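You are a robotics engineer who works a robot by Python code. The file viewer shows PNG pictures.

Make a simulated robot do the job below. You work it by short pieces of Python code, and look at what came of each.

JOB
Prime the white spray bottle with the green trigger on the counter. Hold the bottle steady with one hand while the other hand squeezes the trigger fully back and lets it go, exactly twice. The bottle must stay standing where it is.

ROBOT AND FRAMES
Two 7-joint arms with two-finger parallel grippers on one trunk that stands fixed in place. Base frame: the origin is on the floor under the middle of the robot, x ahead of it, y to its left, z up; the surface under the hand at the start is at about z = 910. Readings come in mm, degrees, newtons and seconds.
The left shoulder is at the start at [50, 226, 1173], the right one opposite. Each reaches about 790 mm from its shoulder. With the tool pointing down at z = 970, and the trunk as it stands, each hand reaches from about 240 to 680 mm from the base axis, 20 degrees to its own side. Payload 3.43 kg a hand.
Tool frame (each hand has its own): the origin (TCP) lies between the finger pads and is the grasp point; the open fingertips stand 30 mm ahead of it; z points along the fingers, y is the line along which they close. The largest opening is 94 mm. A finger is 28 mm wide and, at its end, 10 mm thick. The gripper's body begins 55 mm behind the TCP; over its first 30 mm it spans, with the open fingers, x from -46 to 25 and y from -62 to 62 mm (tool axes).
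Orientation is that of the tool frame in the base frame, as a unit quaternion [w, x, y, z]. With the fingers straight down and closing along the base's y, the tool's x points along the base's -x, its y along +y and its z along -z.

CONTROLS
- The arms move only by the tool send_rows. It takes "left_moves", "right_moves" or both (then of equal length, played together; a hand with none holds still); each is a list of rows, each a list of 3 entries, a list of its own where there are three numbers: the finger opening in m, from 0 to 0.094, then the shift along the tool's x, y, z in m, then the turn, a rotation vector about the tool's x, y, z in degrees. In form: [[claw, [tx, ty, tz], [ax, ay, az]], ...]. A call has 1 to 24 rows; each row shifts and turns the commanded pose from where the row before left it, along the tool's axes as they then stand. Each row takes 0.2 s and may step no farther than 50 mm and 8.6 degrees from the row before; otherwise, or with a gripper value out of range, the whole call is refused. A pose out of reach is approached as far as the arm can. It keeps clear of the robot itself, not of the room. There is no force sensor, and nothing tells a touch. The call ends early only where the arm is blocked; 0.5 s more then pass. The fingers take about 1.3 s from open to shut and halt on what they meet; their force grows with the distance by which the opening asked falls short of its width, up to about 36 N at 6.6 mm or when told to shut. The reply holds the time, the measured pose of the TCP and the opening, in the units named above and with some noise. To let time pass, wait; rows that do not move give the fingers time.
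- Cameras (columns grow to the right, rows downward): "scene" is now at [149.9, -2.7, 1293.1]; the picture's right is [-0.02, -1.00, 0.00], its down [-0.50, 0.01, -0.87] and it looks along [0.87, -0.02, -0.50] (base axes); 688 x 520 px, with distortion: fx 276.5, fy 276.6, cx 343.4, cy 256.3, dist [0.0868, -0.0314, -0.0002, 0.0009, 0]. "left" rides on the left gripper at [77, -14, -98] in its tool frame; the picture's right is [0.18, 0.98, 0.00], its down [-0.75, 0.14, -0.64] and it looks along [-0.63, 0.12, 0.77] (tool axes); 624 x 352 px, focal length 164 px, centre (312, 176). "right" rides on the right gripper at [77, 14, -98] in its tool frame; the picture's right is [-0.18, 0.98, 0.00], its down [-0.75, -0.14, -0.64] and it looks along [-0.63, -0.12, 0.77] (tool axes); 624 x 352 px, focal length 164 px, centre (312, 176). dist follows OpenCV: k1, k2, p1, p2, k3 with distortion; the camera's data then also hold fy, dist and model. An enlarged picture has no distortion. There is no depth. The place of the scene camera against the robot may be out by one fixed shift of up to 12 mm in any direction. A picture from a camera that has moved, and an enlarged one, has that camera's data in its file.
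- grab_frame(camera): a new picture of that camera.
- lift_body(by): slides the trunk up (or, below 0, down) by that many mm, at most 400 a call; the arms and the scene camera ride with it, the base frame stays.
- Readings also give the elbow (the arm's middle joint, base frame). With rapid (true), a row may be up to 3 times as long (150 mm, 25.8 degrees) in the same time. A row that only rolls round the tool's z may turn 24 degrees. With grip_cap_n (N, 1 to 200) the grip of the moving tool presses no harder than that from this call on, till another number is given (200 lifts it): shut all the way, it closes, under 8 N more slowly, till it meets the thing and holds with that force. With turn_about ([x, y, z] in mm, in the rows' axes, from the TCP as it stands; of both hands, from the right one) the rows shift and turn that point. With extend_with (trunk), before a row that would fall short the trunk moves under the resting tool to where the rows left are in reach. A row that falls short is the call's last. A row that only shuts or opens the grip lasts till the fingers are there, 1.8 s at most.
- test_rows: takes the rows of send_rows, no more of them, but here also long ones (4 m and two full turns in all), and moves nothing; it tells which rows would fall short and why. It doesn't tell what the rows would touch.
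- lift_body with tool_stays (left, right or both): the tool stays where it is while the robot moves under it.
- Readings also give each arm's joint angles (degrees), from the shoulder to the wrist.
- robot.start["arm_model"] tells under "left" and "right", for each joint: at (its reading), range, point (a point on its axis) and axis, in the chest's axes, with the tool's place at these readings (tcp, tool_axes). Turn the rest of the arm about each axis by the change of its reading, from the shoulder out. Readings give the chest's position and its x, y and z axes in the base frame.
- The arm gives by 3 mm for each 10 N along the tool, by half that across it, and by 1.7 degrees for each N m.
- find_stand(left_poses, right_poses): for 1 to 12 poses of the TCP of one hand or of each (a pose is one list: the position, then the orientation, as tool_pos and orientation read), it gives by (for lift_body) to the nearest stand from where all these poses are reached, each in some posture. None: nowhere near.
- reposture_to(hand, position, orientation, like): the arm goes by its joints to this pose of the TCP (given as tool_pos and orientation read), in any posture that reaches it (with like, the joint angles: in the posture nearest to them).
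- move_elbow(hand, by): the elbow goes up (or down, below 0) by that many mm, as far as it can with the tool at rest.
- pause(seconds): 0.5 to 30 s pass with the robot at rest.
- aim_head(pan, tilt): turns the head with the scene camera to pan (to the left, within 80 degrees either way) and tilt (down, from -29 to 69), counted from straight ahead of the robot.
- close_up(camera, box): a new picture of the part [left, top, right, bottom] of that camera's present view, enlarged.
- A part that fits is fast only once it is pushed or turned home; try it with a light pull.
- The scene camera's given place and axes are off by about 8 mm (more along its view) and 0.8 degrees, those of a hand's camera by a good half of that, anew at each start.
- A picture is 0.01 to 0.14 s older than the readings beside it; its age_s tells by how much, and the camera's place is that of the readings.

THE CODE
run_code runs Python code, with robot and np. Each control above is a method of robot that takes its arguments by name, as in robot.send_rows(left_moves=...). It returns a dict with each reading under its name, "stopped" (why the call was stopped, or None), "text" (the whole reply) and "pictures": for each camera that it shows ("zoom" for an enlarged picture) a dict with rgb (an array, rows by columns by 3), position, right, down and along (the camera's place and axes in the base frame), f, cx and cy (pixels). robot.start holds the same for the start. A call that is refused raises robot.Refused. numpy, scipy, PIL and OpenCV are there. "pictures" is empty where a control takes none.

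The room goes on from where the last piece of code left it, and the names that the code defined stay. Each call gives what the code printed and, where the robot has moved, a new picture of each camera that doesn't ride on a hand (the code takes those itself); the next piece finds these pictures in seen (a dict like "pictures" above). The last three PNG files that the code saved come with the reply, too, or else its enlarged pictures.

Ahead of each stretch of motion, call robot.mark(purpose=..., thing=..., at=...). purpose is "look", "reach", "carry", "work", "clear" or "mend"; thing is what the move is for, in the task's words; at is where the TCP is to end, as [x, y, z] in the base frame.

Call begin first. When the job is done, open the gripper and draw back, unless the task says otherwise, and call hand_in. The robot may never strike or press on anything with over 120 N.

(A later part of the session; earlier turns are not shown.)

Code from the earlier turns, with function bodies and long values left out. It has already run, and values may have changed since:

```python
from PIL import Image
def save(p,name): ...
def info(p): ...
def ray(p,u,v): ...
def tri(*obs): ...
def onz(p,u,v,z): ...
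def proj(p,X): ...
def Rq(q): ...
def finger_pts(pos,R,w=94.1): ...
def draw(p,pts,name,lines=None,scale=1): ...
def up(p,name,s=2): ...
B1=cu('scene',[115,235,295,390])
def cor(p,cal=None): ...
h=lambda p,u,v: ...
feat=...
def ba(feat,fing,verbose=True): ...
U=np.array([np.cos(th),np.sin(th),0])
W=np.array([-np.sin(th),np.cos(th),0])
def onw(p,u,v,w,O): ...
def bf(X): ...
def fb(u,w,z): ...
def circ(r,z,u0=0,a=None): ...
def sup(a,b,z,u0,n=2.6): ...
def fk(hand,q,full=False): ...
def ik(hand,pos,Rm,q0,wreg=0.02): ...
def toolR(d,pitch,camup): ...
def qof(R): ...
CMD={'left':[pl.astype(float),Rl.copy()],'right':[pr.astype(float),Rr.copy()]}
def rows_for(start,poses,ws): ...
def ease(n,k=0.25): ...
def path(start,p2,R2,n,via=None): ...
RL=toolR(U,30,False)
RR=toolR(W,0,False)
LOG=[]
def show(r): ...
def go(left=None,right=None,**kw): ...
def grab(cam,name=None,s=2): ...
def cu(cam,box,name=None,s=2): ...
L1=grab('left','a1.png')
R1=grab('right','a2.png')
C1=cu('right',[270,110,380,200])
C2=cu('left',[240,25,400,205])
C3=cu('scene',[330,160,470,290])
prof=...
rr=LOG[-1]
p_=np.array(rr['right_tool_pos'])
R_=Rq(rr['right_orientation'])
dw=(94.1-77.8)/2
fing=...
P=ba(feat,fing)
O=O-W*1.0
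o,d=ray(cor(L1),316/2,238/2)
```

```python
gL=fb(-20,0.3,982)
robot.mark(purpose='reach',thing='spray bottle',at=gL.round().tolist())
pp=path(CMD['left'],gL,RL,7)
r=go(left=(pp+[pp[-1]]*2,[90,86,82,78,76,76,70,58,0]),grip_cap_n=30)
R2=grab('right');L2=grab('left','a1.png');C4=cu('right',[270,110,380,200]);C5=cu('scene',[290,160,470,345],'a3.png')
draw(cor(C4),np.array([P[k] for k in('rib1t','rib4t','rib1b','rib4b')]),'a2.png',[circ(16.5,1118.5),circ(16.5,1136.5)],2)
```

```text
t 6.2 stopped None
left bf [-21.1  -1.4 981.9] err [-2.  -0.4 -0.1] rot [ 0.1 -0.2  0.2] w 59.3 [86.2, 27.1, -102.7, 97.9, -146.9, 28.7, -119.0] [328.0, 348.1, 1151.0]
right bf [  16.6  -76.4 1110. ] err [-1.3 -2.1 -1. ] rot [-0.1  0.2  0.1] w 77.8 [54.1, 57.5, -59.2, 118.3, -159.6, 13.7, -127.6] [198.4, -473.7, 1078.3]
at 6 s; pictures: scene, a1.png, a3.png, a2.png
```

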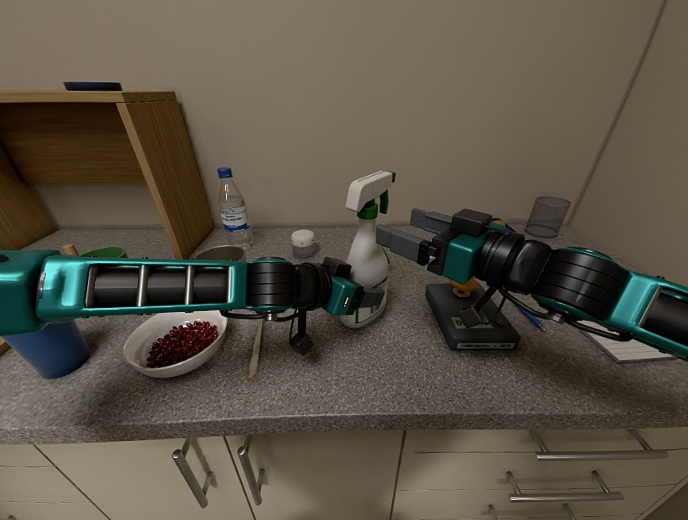

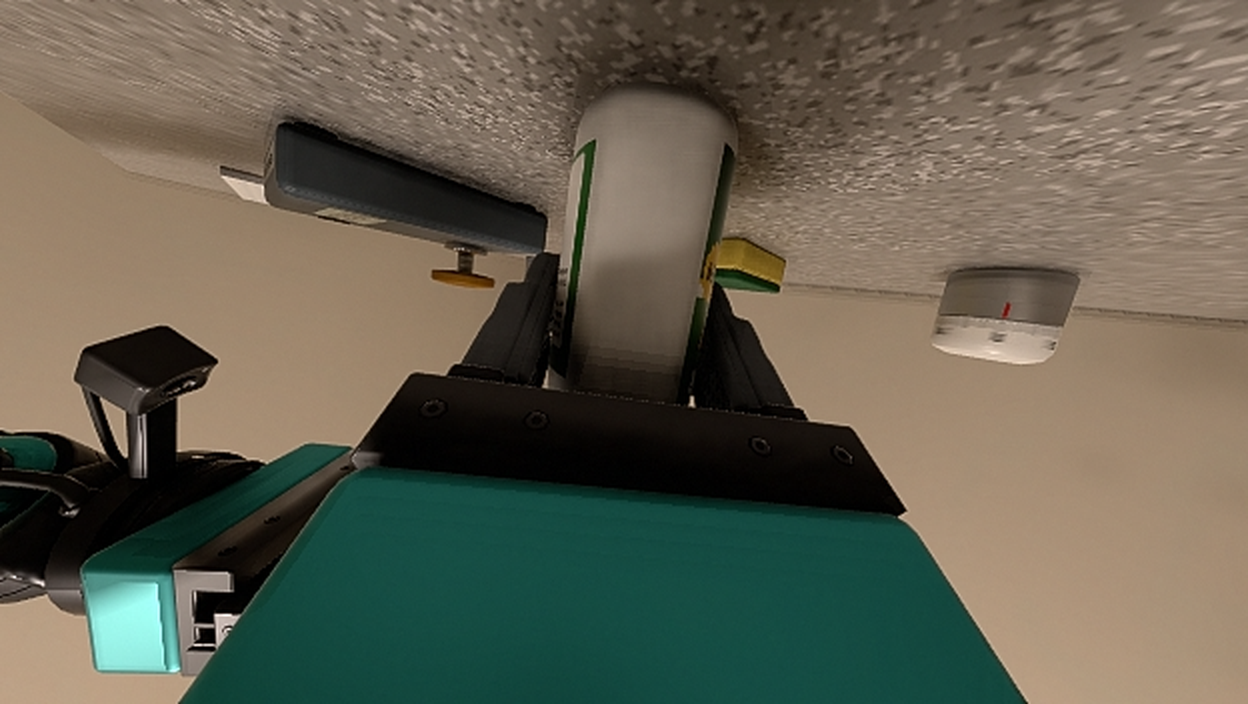

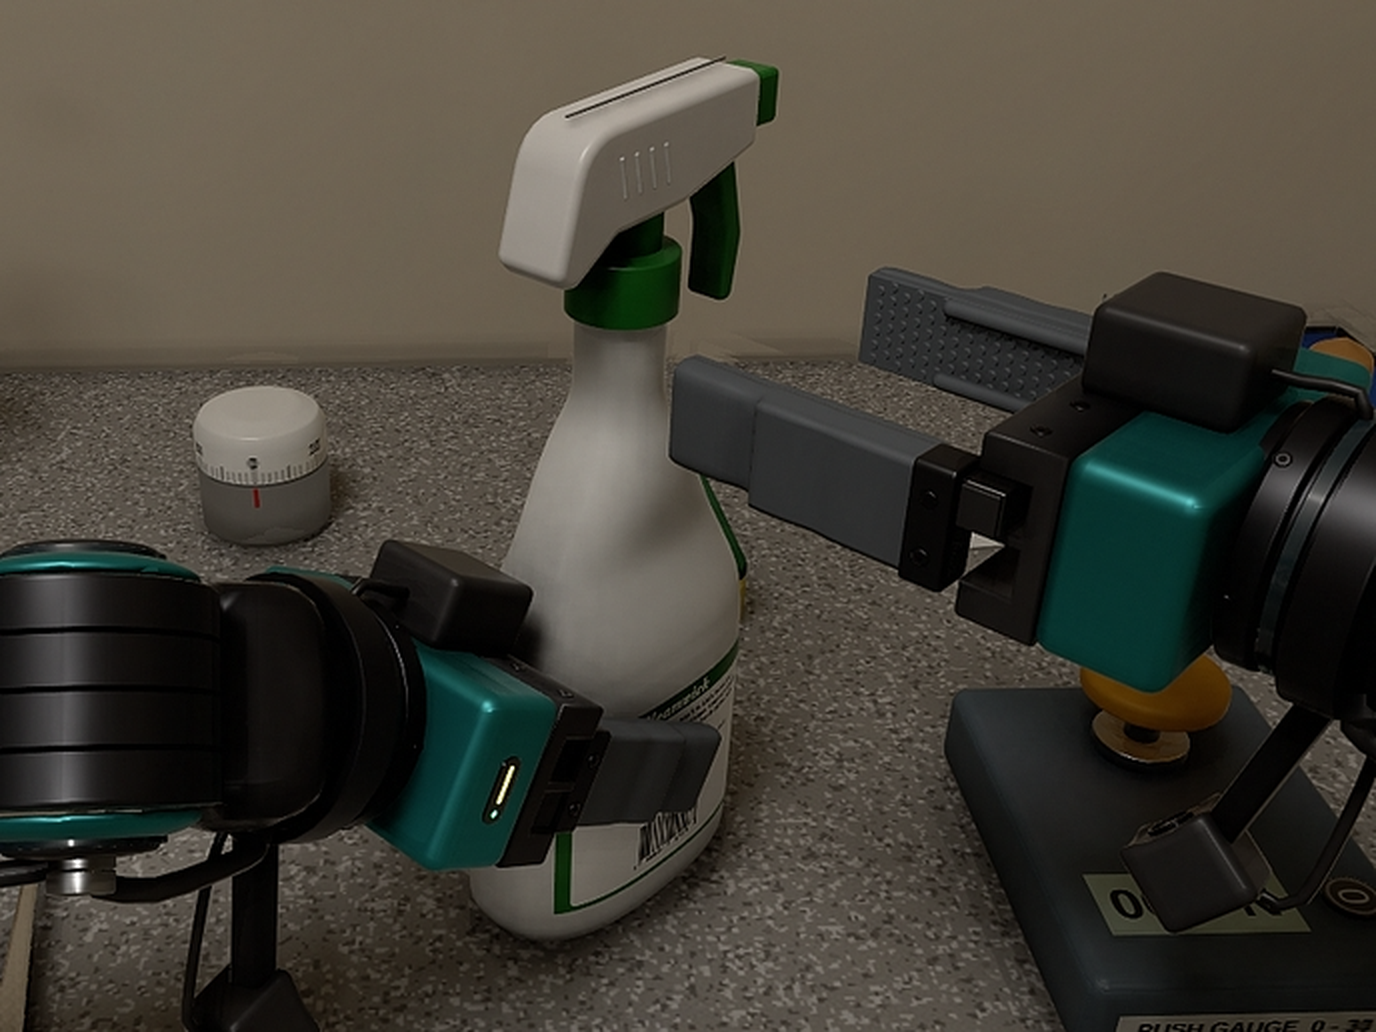

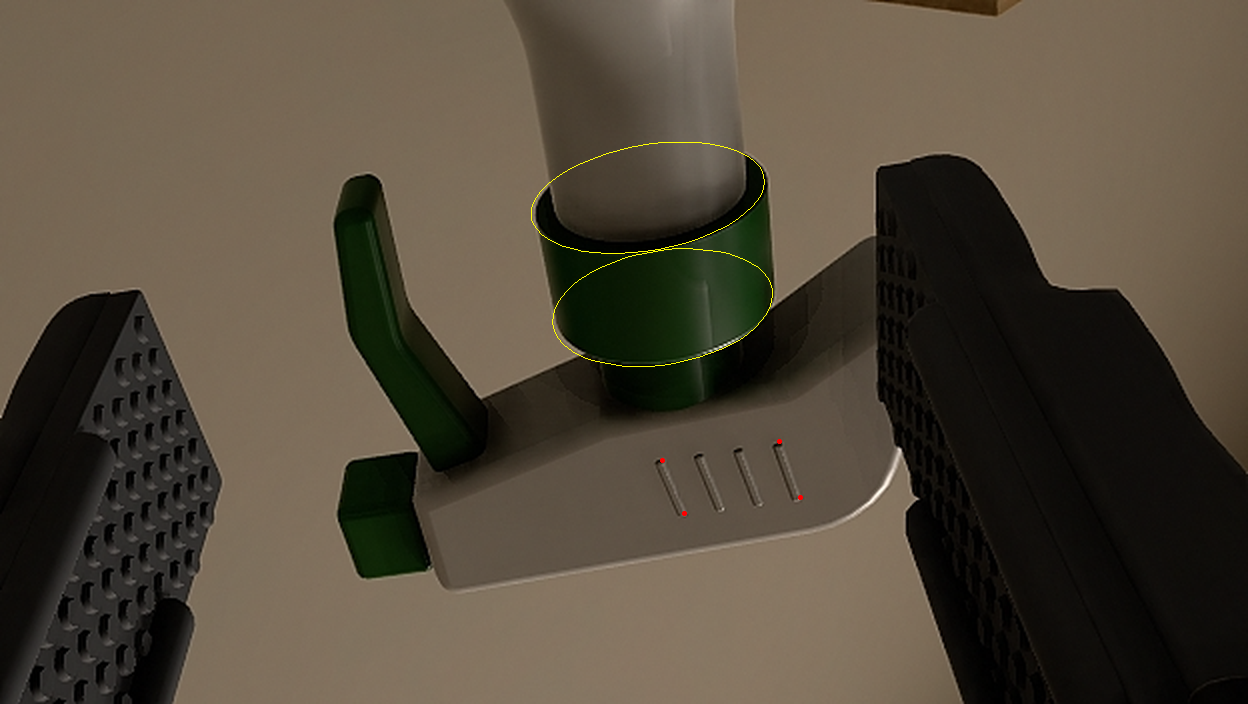

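```python
gR=fb(14.0,0,1112)
robot.mark(purpose='reach',thing='green trigger',at=gR.round().tolist())
pp=path(CMD['right'],gR,RR,7)
r=go(right=(pp,[78]*6+[70]))
R3=grab('right');C6=cu('right',[250,110,400,220],'a1.png');C7=cu('scene',[330,160,430,245],'a2.png')
```

```text
t 8.2 stopped None
left bf [-21.   -1.5 981.9] err [-2.  -0.5 -0.1] rot [ 0.1 -0.2  0.2] w 59.3 [86.1, 27.1, -102.6, 97.8, -147.0, 28.7, -119.0] [328.0, 348.1, 1151.0]
right bf [  13.1   -1.  1113.4] err [-1.3 -0.1  1.4] rot [-0.2  0.4  0.1] w 70.0 [58.0, 42.3, -59.7, 105.6, -152.0, 17.0, -139.9] [256.2, -414.9, 1058.6]
at 8 s; pictures: scene, a1.png, a2.png
```

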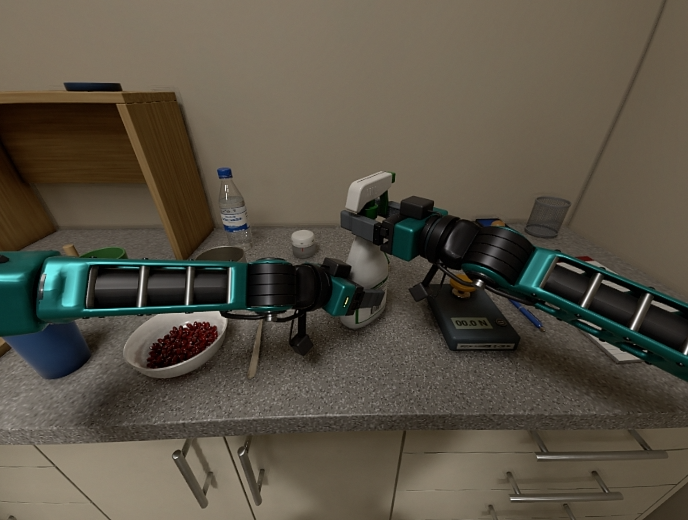

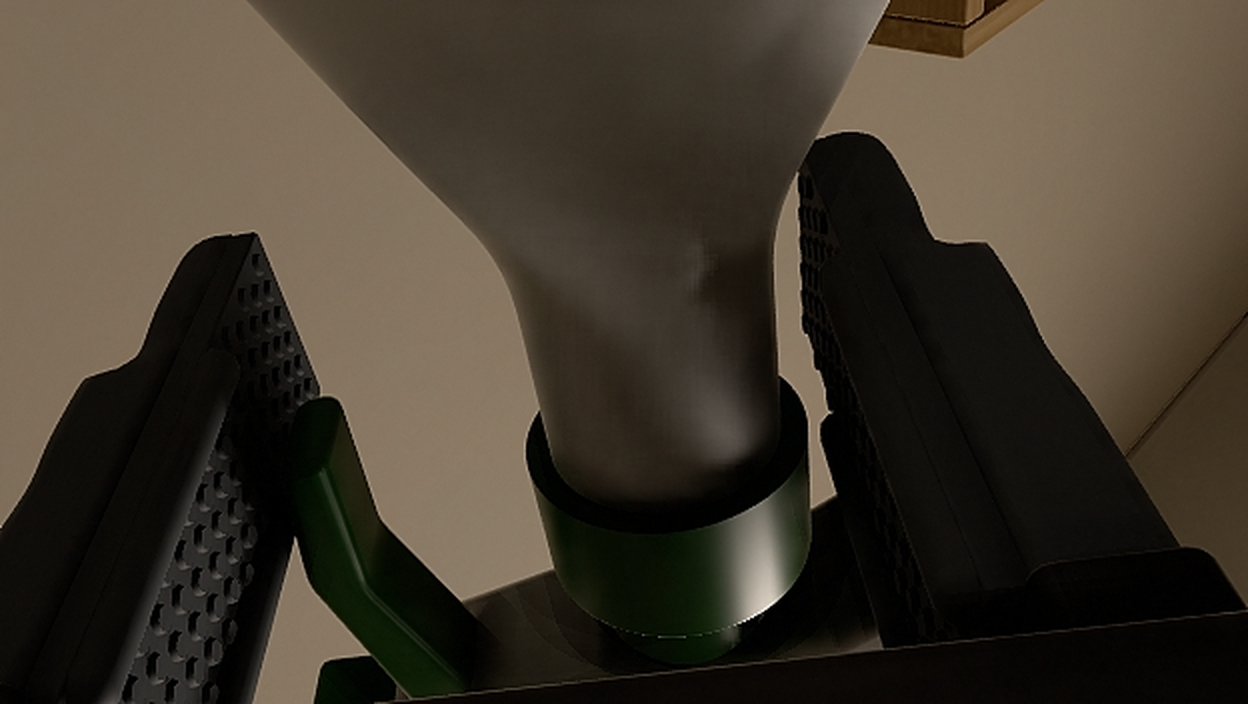

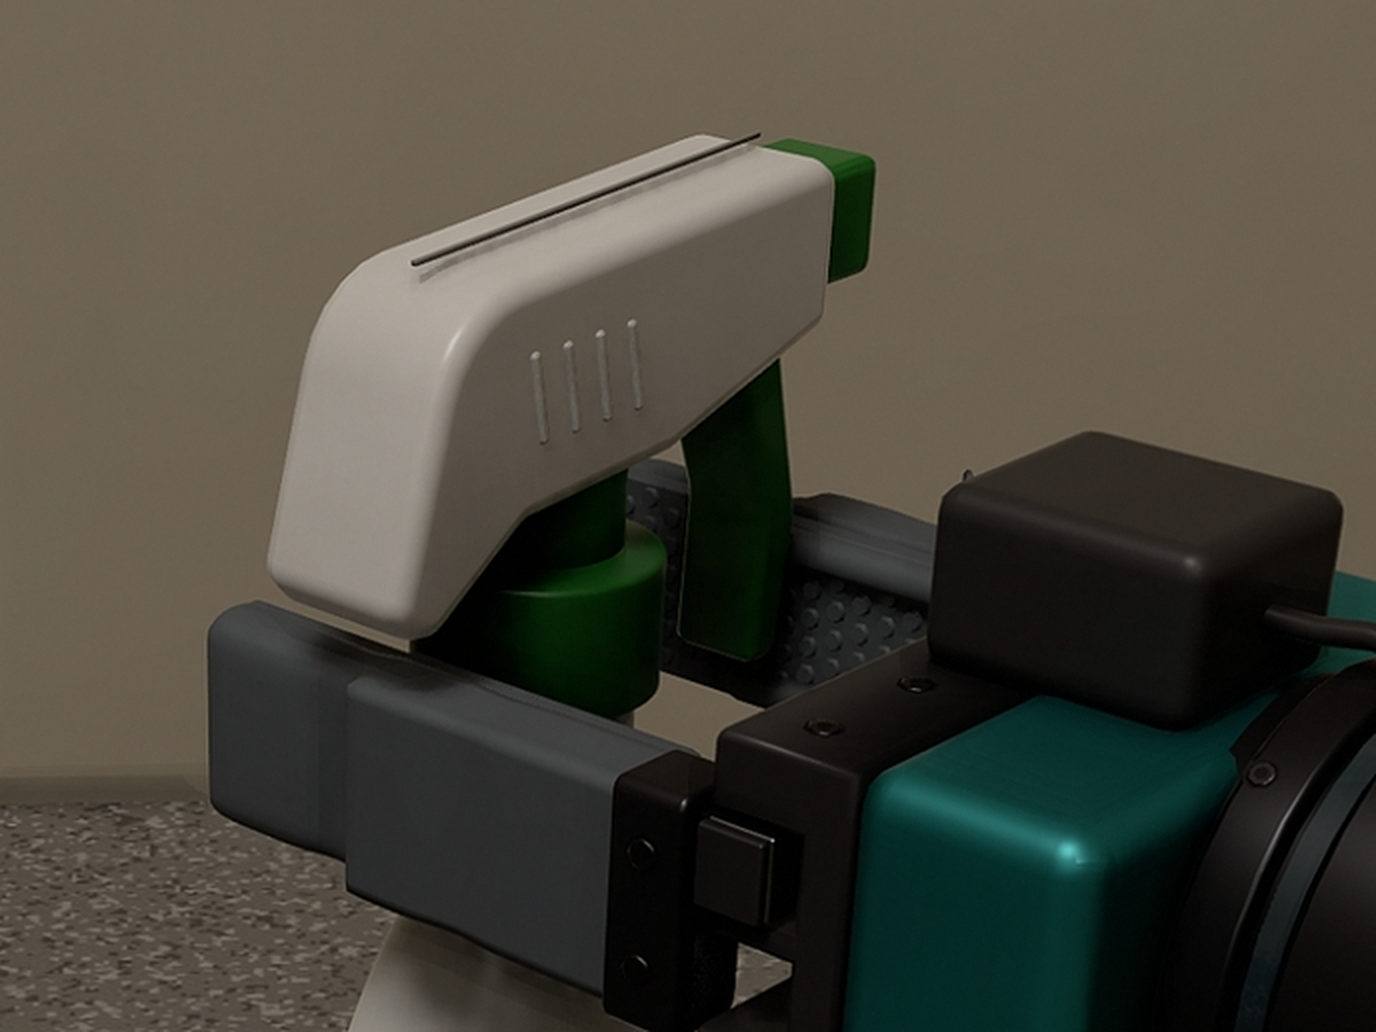

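```python
robot.mark(purpose='work',thing='green trigger',at=fb(8,-1,1112).round().tolist())
def sq(us,ws,z=1110.5): return go(right=([(fb(u,0,z),RR) for u in us],ws))
r=sq([14.8,13.6,11.6],[65,59.5,54])
C8=cu('right',[250,110,400,220],'a1.png');C9=cu('scene',[330,160,430,245],'a2.png')
```

```text
t 9.3 stopped None
left bf [-21.2  -0.4 982.4] err [-1.3  0.4  0.4] rot [ 0.1 -0.2 -0. ] w 59.3 [86.1, 27.0, -102.7, 97.6, -146.9, 28.3, -119.2] [331.1, 346.1, 1149.1]
right bf [   9.    -0.3 1111.8] err [-2.   1.7  1.3] rot [0.4 0.5 0.2] w 55.5 [56.9, 41.8, -59.0, 106.1, -152.7, 17.4, -139.5] [254.5, -417.8, 1054.2]
at 9 s; pictures: scene, a1.png, a2.png
```

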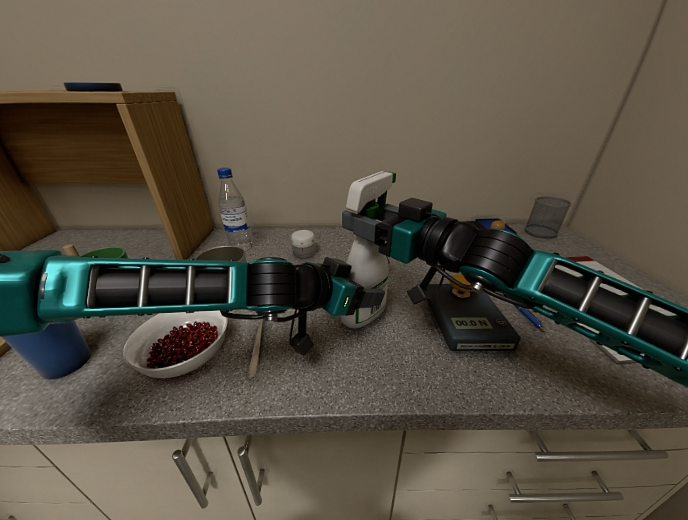

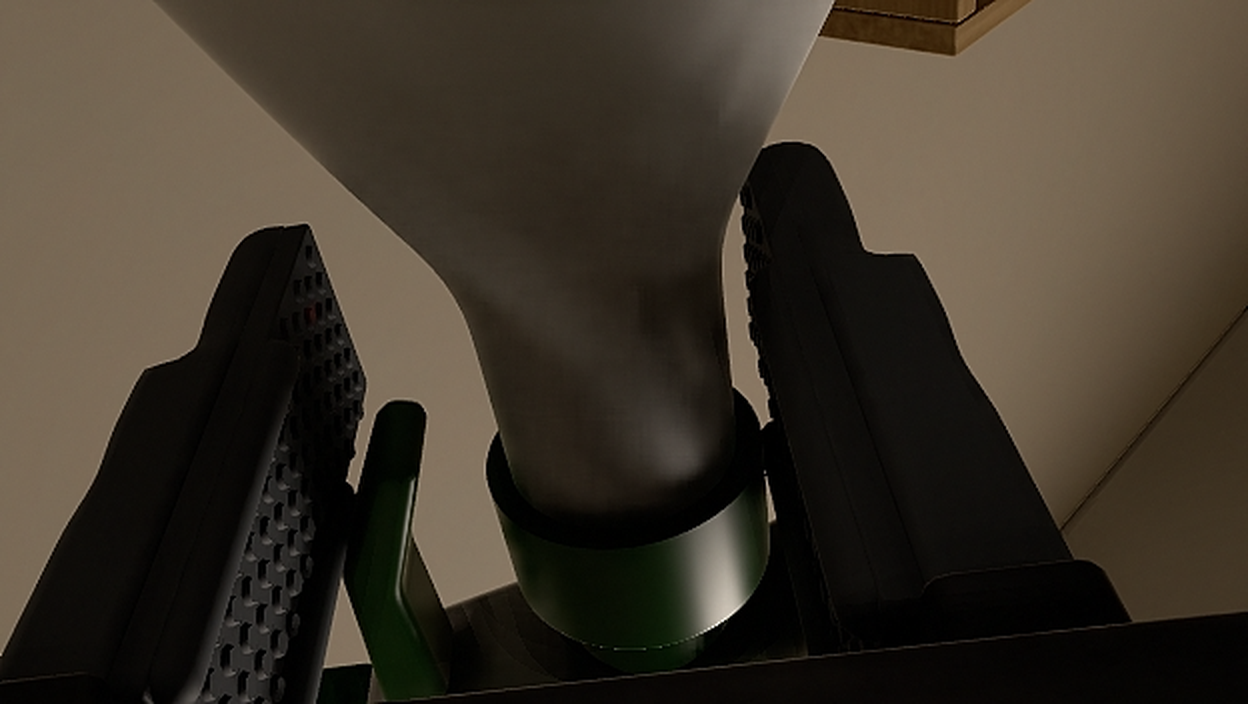

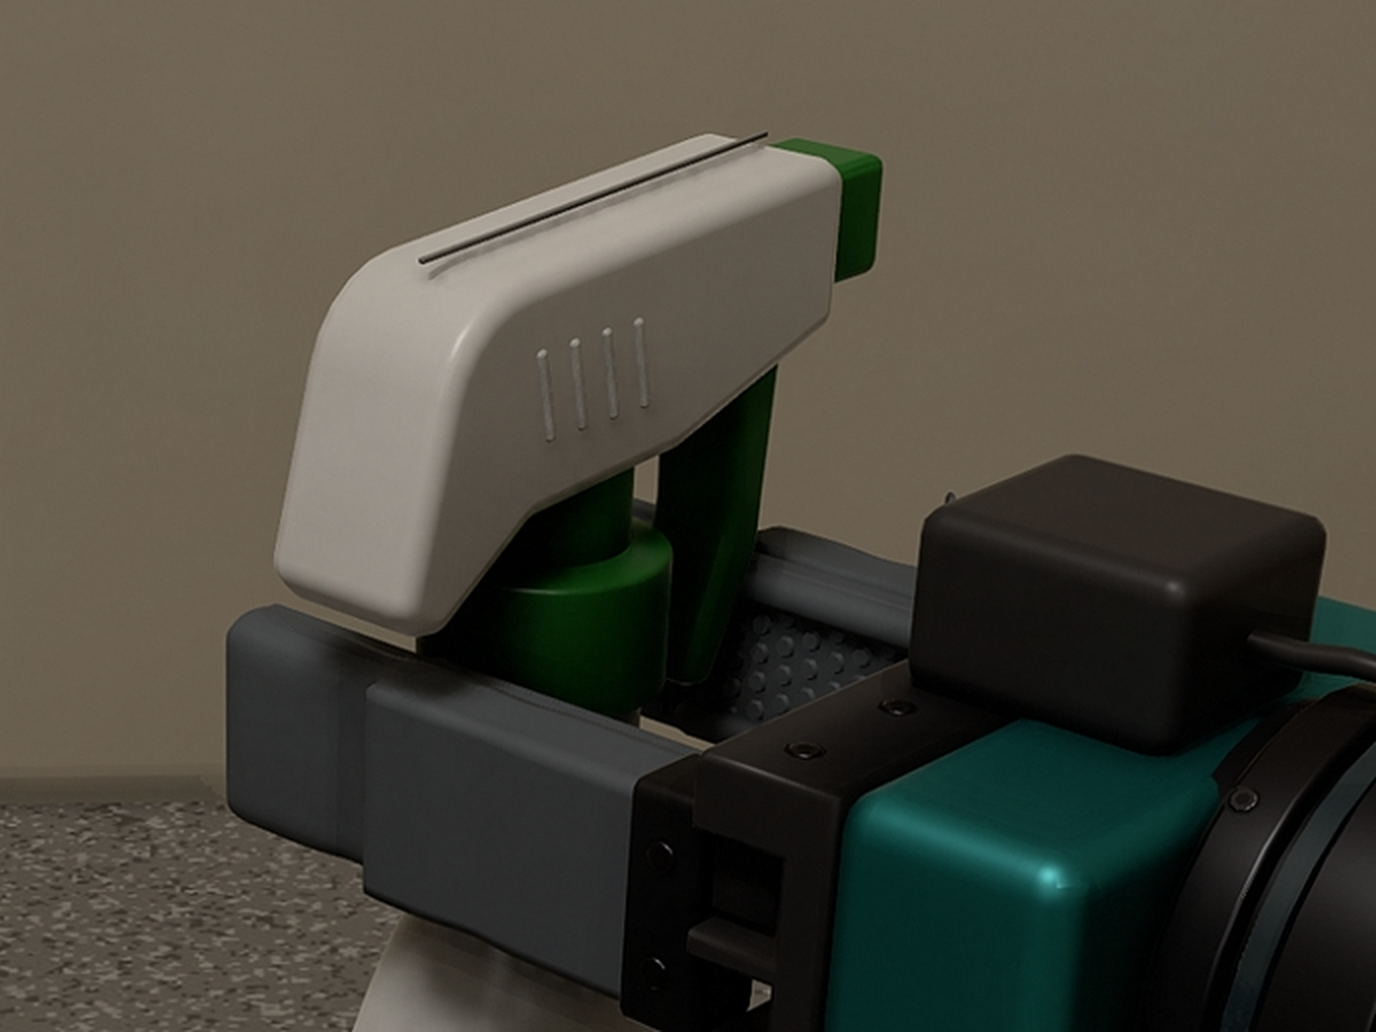

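```python
print('rest tip/knee',bf(onw(C6,325/2,476/2,-6,O)),bf(onw(C6,364/2,590/2,-6,O)))
print('now tip/knee',bf(onw(C8,414/2,480/2,-6,O)),bf(onw(C8,401/2,596/2,-6,O)))
r=sq([8.2,7.0,7.0],[50,45,45])
C10=cu('right',[250,110,400,220],'a1.png');C11=cu('scene',[330,160,430,245],'a2.png')
```

```text
rest tip/knee [  38.9   -6.  1111. ] [  40.2   -6.  1130.4]
now tip/knee [  26.7   -6.  1114.1] [  33.8   -6.  1133.4]
t 9.9 stopped None
left bf [-21.6  -0.4 982.4] err [-1.6  0.7  0.4] rot [-0.  -0.3  0.1] w 59.3 [86.0, 27.2, -102.5, 97.8, -147.2, 28.4, -119.0] [325.6, 347.1, 1148.2]
right bf [   7.8   -0.9 1110.8] err [-0.1 -1.1  0.3] rot [0.2 0.3 0.2] w 54.6 [56.8, 41.7, -58.8, 106.4, -153.1, 17.7, -139.6] [257.2, -415.5, 1048.6]
at 10 s; pictures: scene, a1.png, a2.png
```

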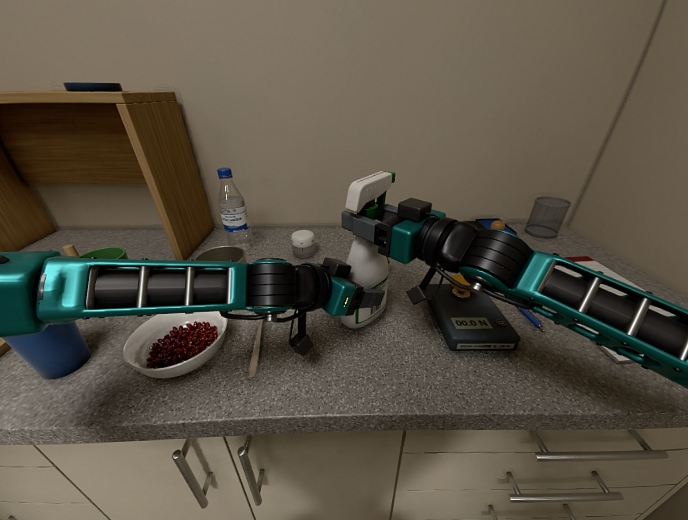

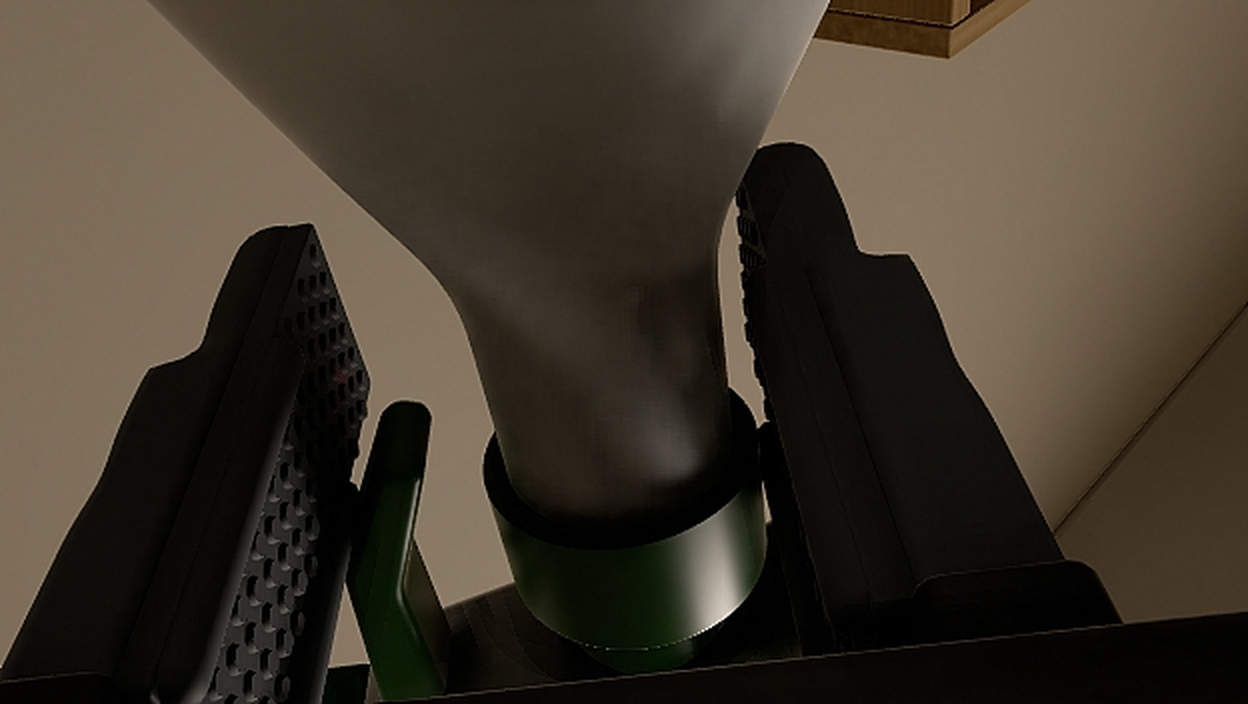

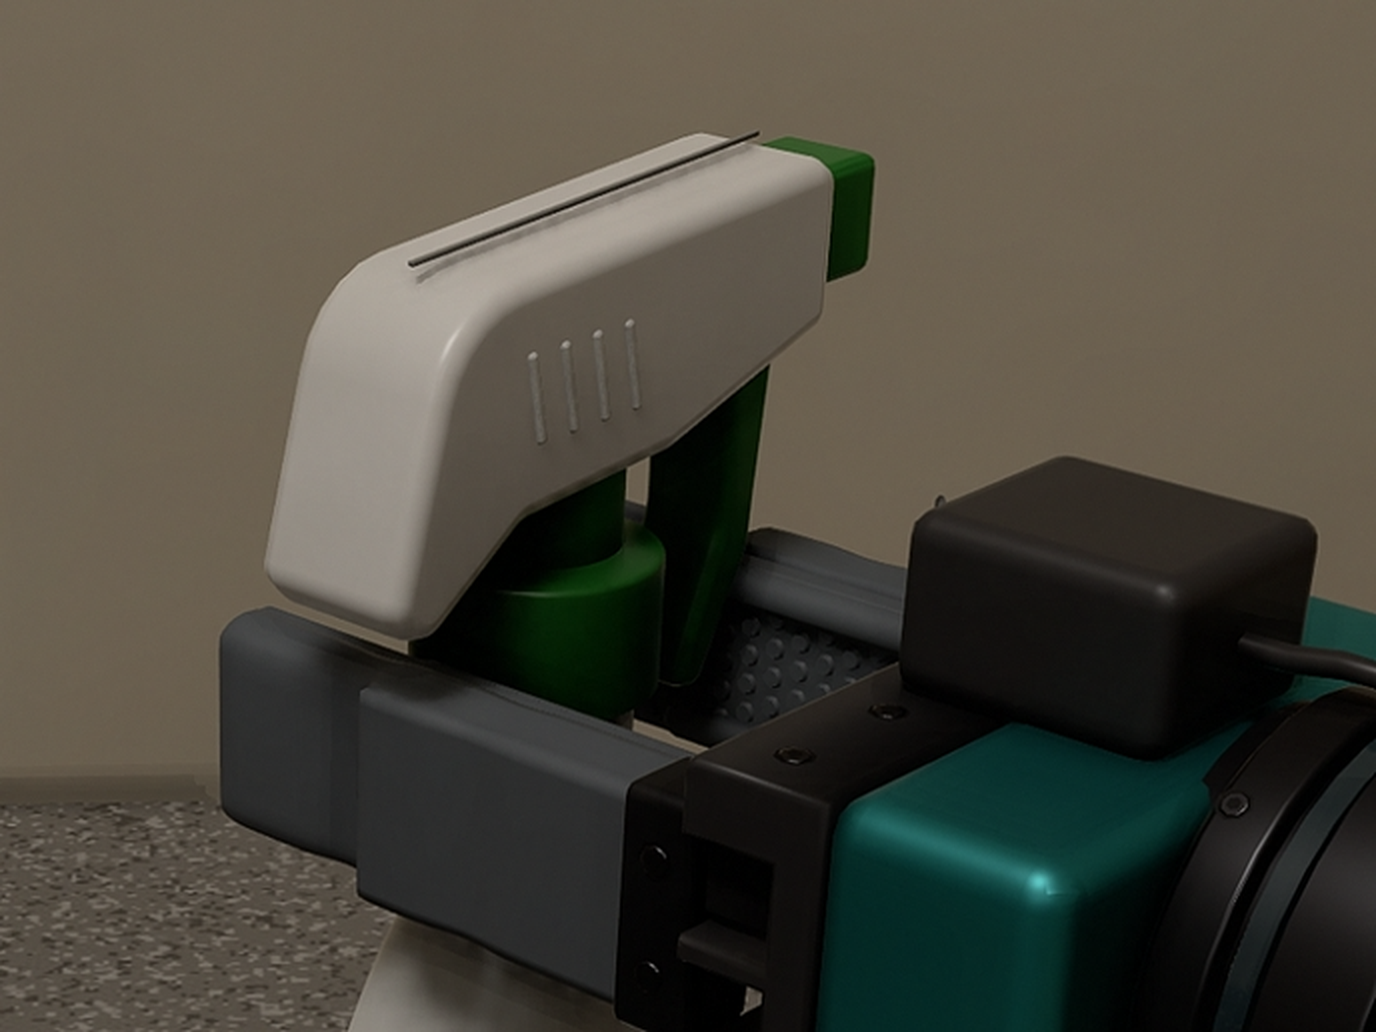

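```python
rr=robot.close_up(camera='right',box=[250,110,400,220]);C12=rr['pictures']['zoom'];C12['cam']='right'
print({k:v for k,v in rr.items() if k!='pictures'})
print('tip/knee',bf(onw(C10,419/2,480/2,-6,O)),bf(onw(C10,403/2,596/2,-6,O)))
def bright(p,g=0.55): return (255*(p['rgb']/255.)**g).astype(np.uint8)
Image.fromarray(np.vstack([np.hstack([bright(C6),bright(C8)]),np.hstack([bright(C10),bright(C12)])])).save('a1.png')
C13=cu('right',[270,160,360,220]);Image.fromarray(bright(C13)).resize((1248,704),Image.LANCZOS).save('a2.png')
```

```text
{'stopped': None, 'text': '3.20 times; it has an f, cx and cy of its own', '3.20 times; it has an f, cx and cy of its own': ''}
tip/knee [  22.8   -6.  1113.5] [  30.1   -6.  1132.6]
at 10 s; pictures: a1.png, a2.png
```

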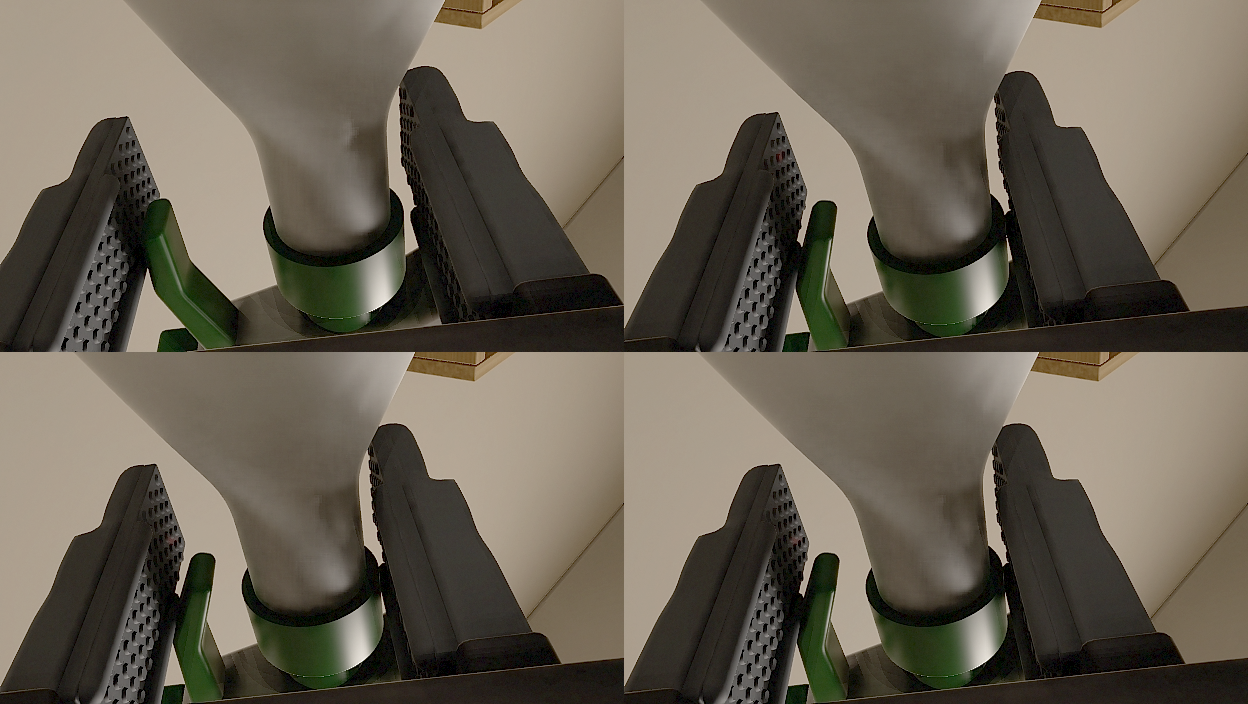

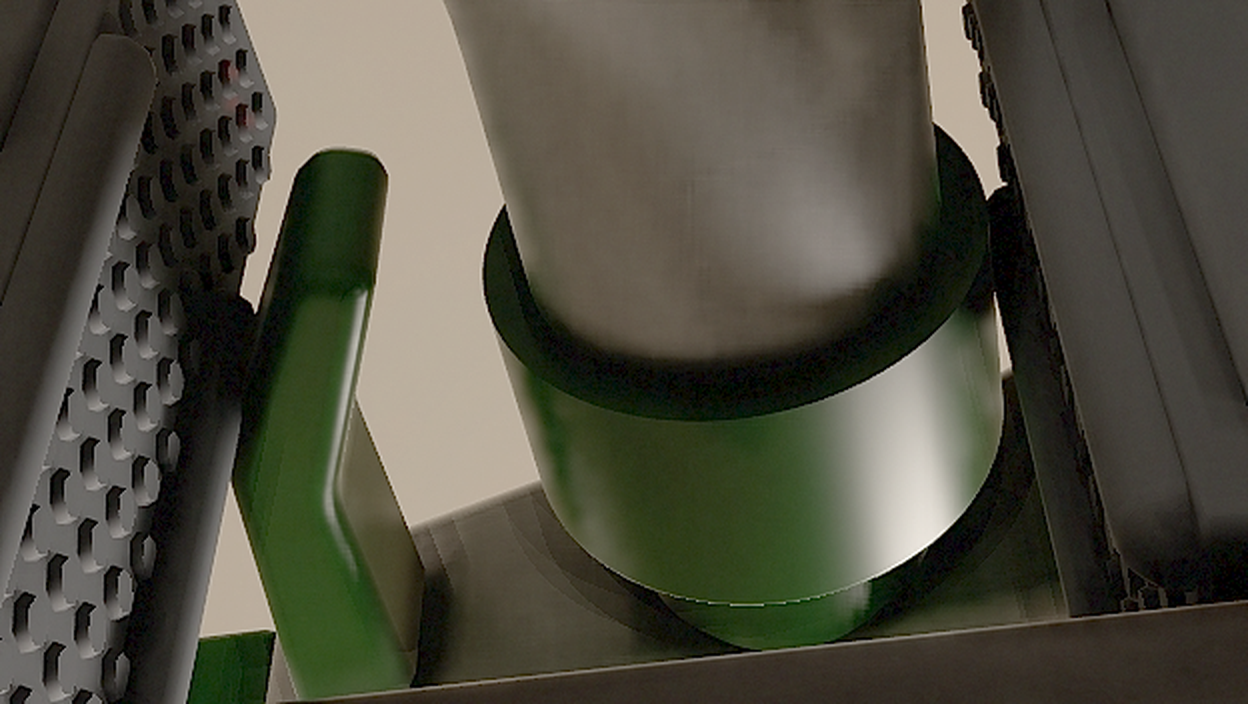

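```python
import time
time.sleep(0.4)
g=robot.grab_frame(camera='right');print({k:v for k,v in g.items() if k!='pictures'})
C14=cu('right',[270,160,360,220])
def gmask(p):
    a=p['rgb'].astype(float);return (a[...,1]>a[...,0]*1.25)&(a[...,1]>a[...,2]*1.4)
for p in (C13,C14):
    a=p['rgb'].astype(float).mean(2);row=a[110];bgm=row>70
    print(np.nonzero(np.diff(bgm.astype(int)))[0])
```

```text
{'stopped': None, 'text': 'taken', 'taken': ''}
[126 140 191 247 254 256 395 396 397 423]
[126 140 191 247 254 256 395 396 397 424]
at 10 s; pictures: 050_zoom.png
```

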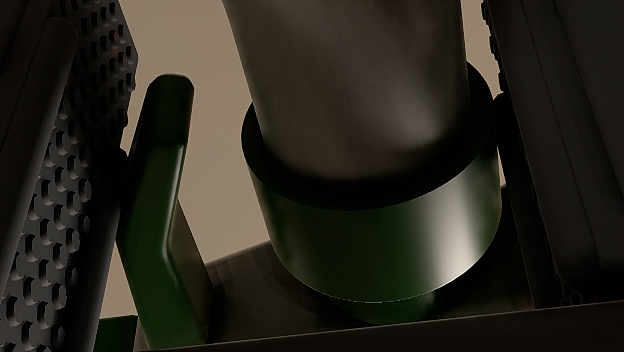

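```python
r=robot.pause(seconds=0.5);show(r)
if abs(r['right_gripper_width']-54.6)<0.6:
    robot.mark(purpose='work',thing='green trigger',at=fb(14,-1,1112).round().tolist())
    r=sq([8.0,10.5,13.0,14.6,14.6],[56,62,68,73,73])
    C15=cu('right',[250,110,400,220],'a1.png');C16=cu('scene',[330,160,430,245],'a2.png')
```

```text
t 10.4 stopped None
left bf [-21.8  -0.4 982.4] err [-1.7  0.8  0.4] rot [-0.  -0.3  0.1] w 59.3 [86.0, 27.2, -102.6, 97.8, -147.2, 28.4, -119.0] [325.6, 347.1, 1148.2]
right bf [   7.5   -0.9 1110.8] err [-0.3 -0.9  0.3] rot [0.1 0.1 0.1] w 54.6 [56.8, 41.7, -58.8, 106.4, -153.1, 17.7, -139.6] [257.2, -415.5, 1048.6]
t 11.6 stopped None
left bf [-21.7  -0.7 982.9] err [-1.9  0.5  0.9] rot [ 0.1 -0.2  0.2] w 59.3 [86.2, 27.1, -102.8, 97.8, -146.7, 28.5, -119.2] [331.5, 348.7, 1150.1]
right bf [  14.2    1.  1110.9] err [0.4 1.  0.4] rot [-0.1  0.2 -0.3] w 72.8 [57.5, 41.9, -59.4, 105.2, -152.5, 16.9, -140.0] [256.7, -416.8, 1053.9]
at 12 s; pictures: scene, a1.png, a2.png
```

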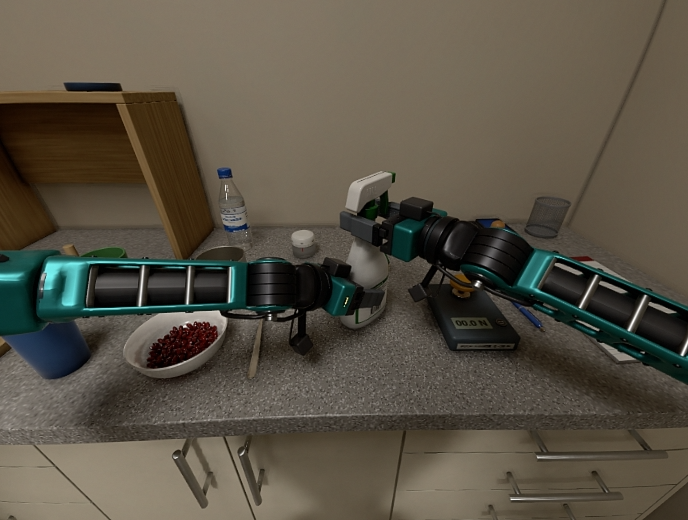

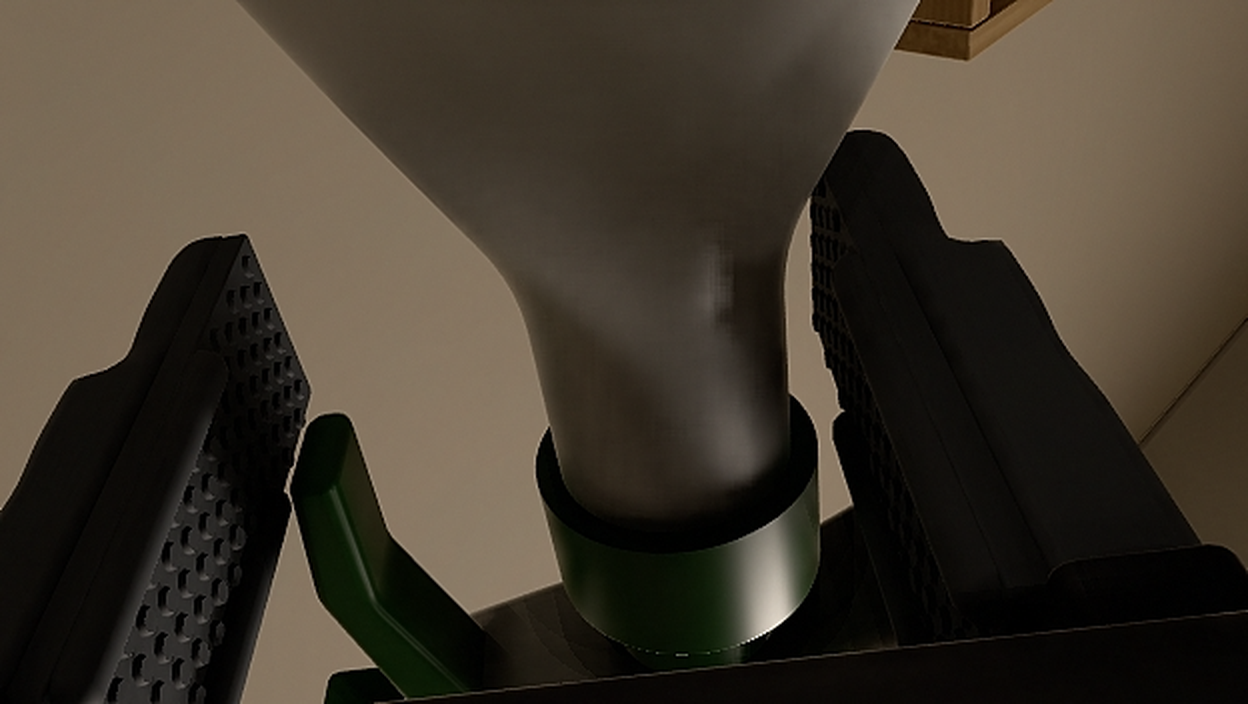

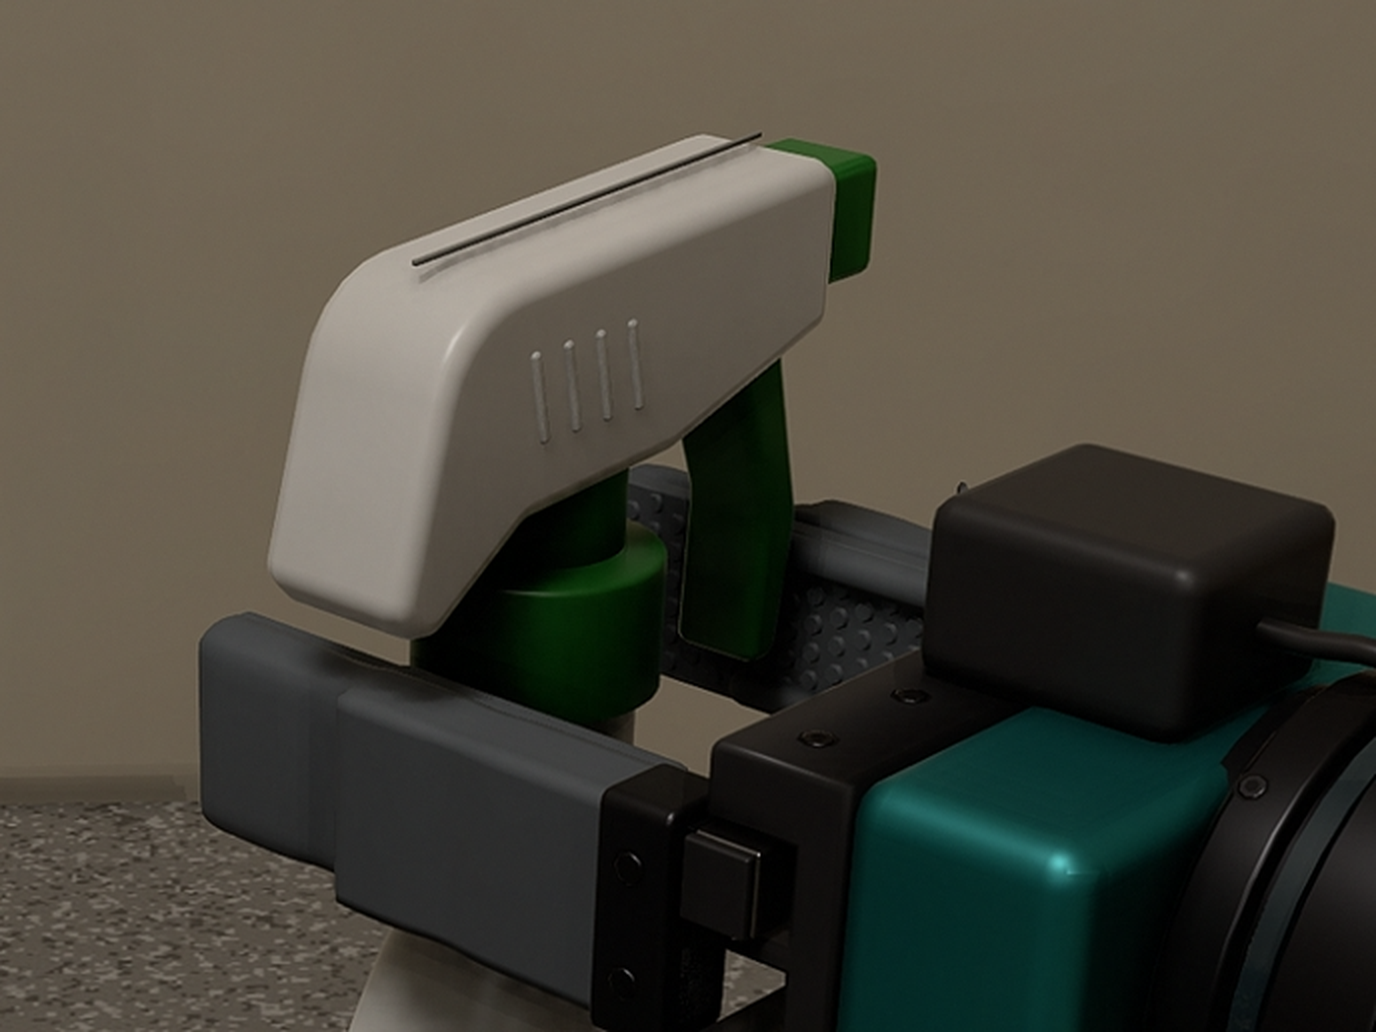

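```python
robot.mark(purpose='work',thing='green trigger',at=fb(8,-1,1111).round().tolist())
r=sq([14.2,12.0,9.5,7.7,7.7],[67,61,55,49,45])
C17=cu('right',[250,110,400,220],'a1.png');C18=cu('scene',[330,160,430,245],'a2.png')
C19=cu('right',[270,160,360,220])
for p in (C14,C19):
    a=p['rgb'].astype(float).mean(2);print(np.nonzero(np.diff((a[110]>70).astype(int)))[0])
```

```text
t 13.2 stopped None
left bf [-20.3   0.  982. ] err [-0.4 -0.   0. ] rot [ 0.1 -0.3  0.1] w 59.3 [86.1, 27.0, -102.6, 97.7, -147.0, 28.5, -119.1] [327.4, 346.0, 1148.1]
right bf [   8.3    0.9 1110.4] err [ 1.1  0.2 -0.1] rot [ 0.4  0.4 -0.1] w 53.8 [56.5, 41.4, -58.6, 106.2, -153.3, 17.7, -139.6] [257.0, -415.3, 1048.4]
[126 140 191 247 254 256 395 396 397 424]
[128 143 191 250 398 415 416 417]
at 13 s; pictures: scene, a1.png, a2.png
```

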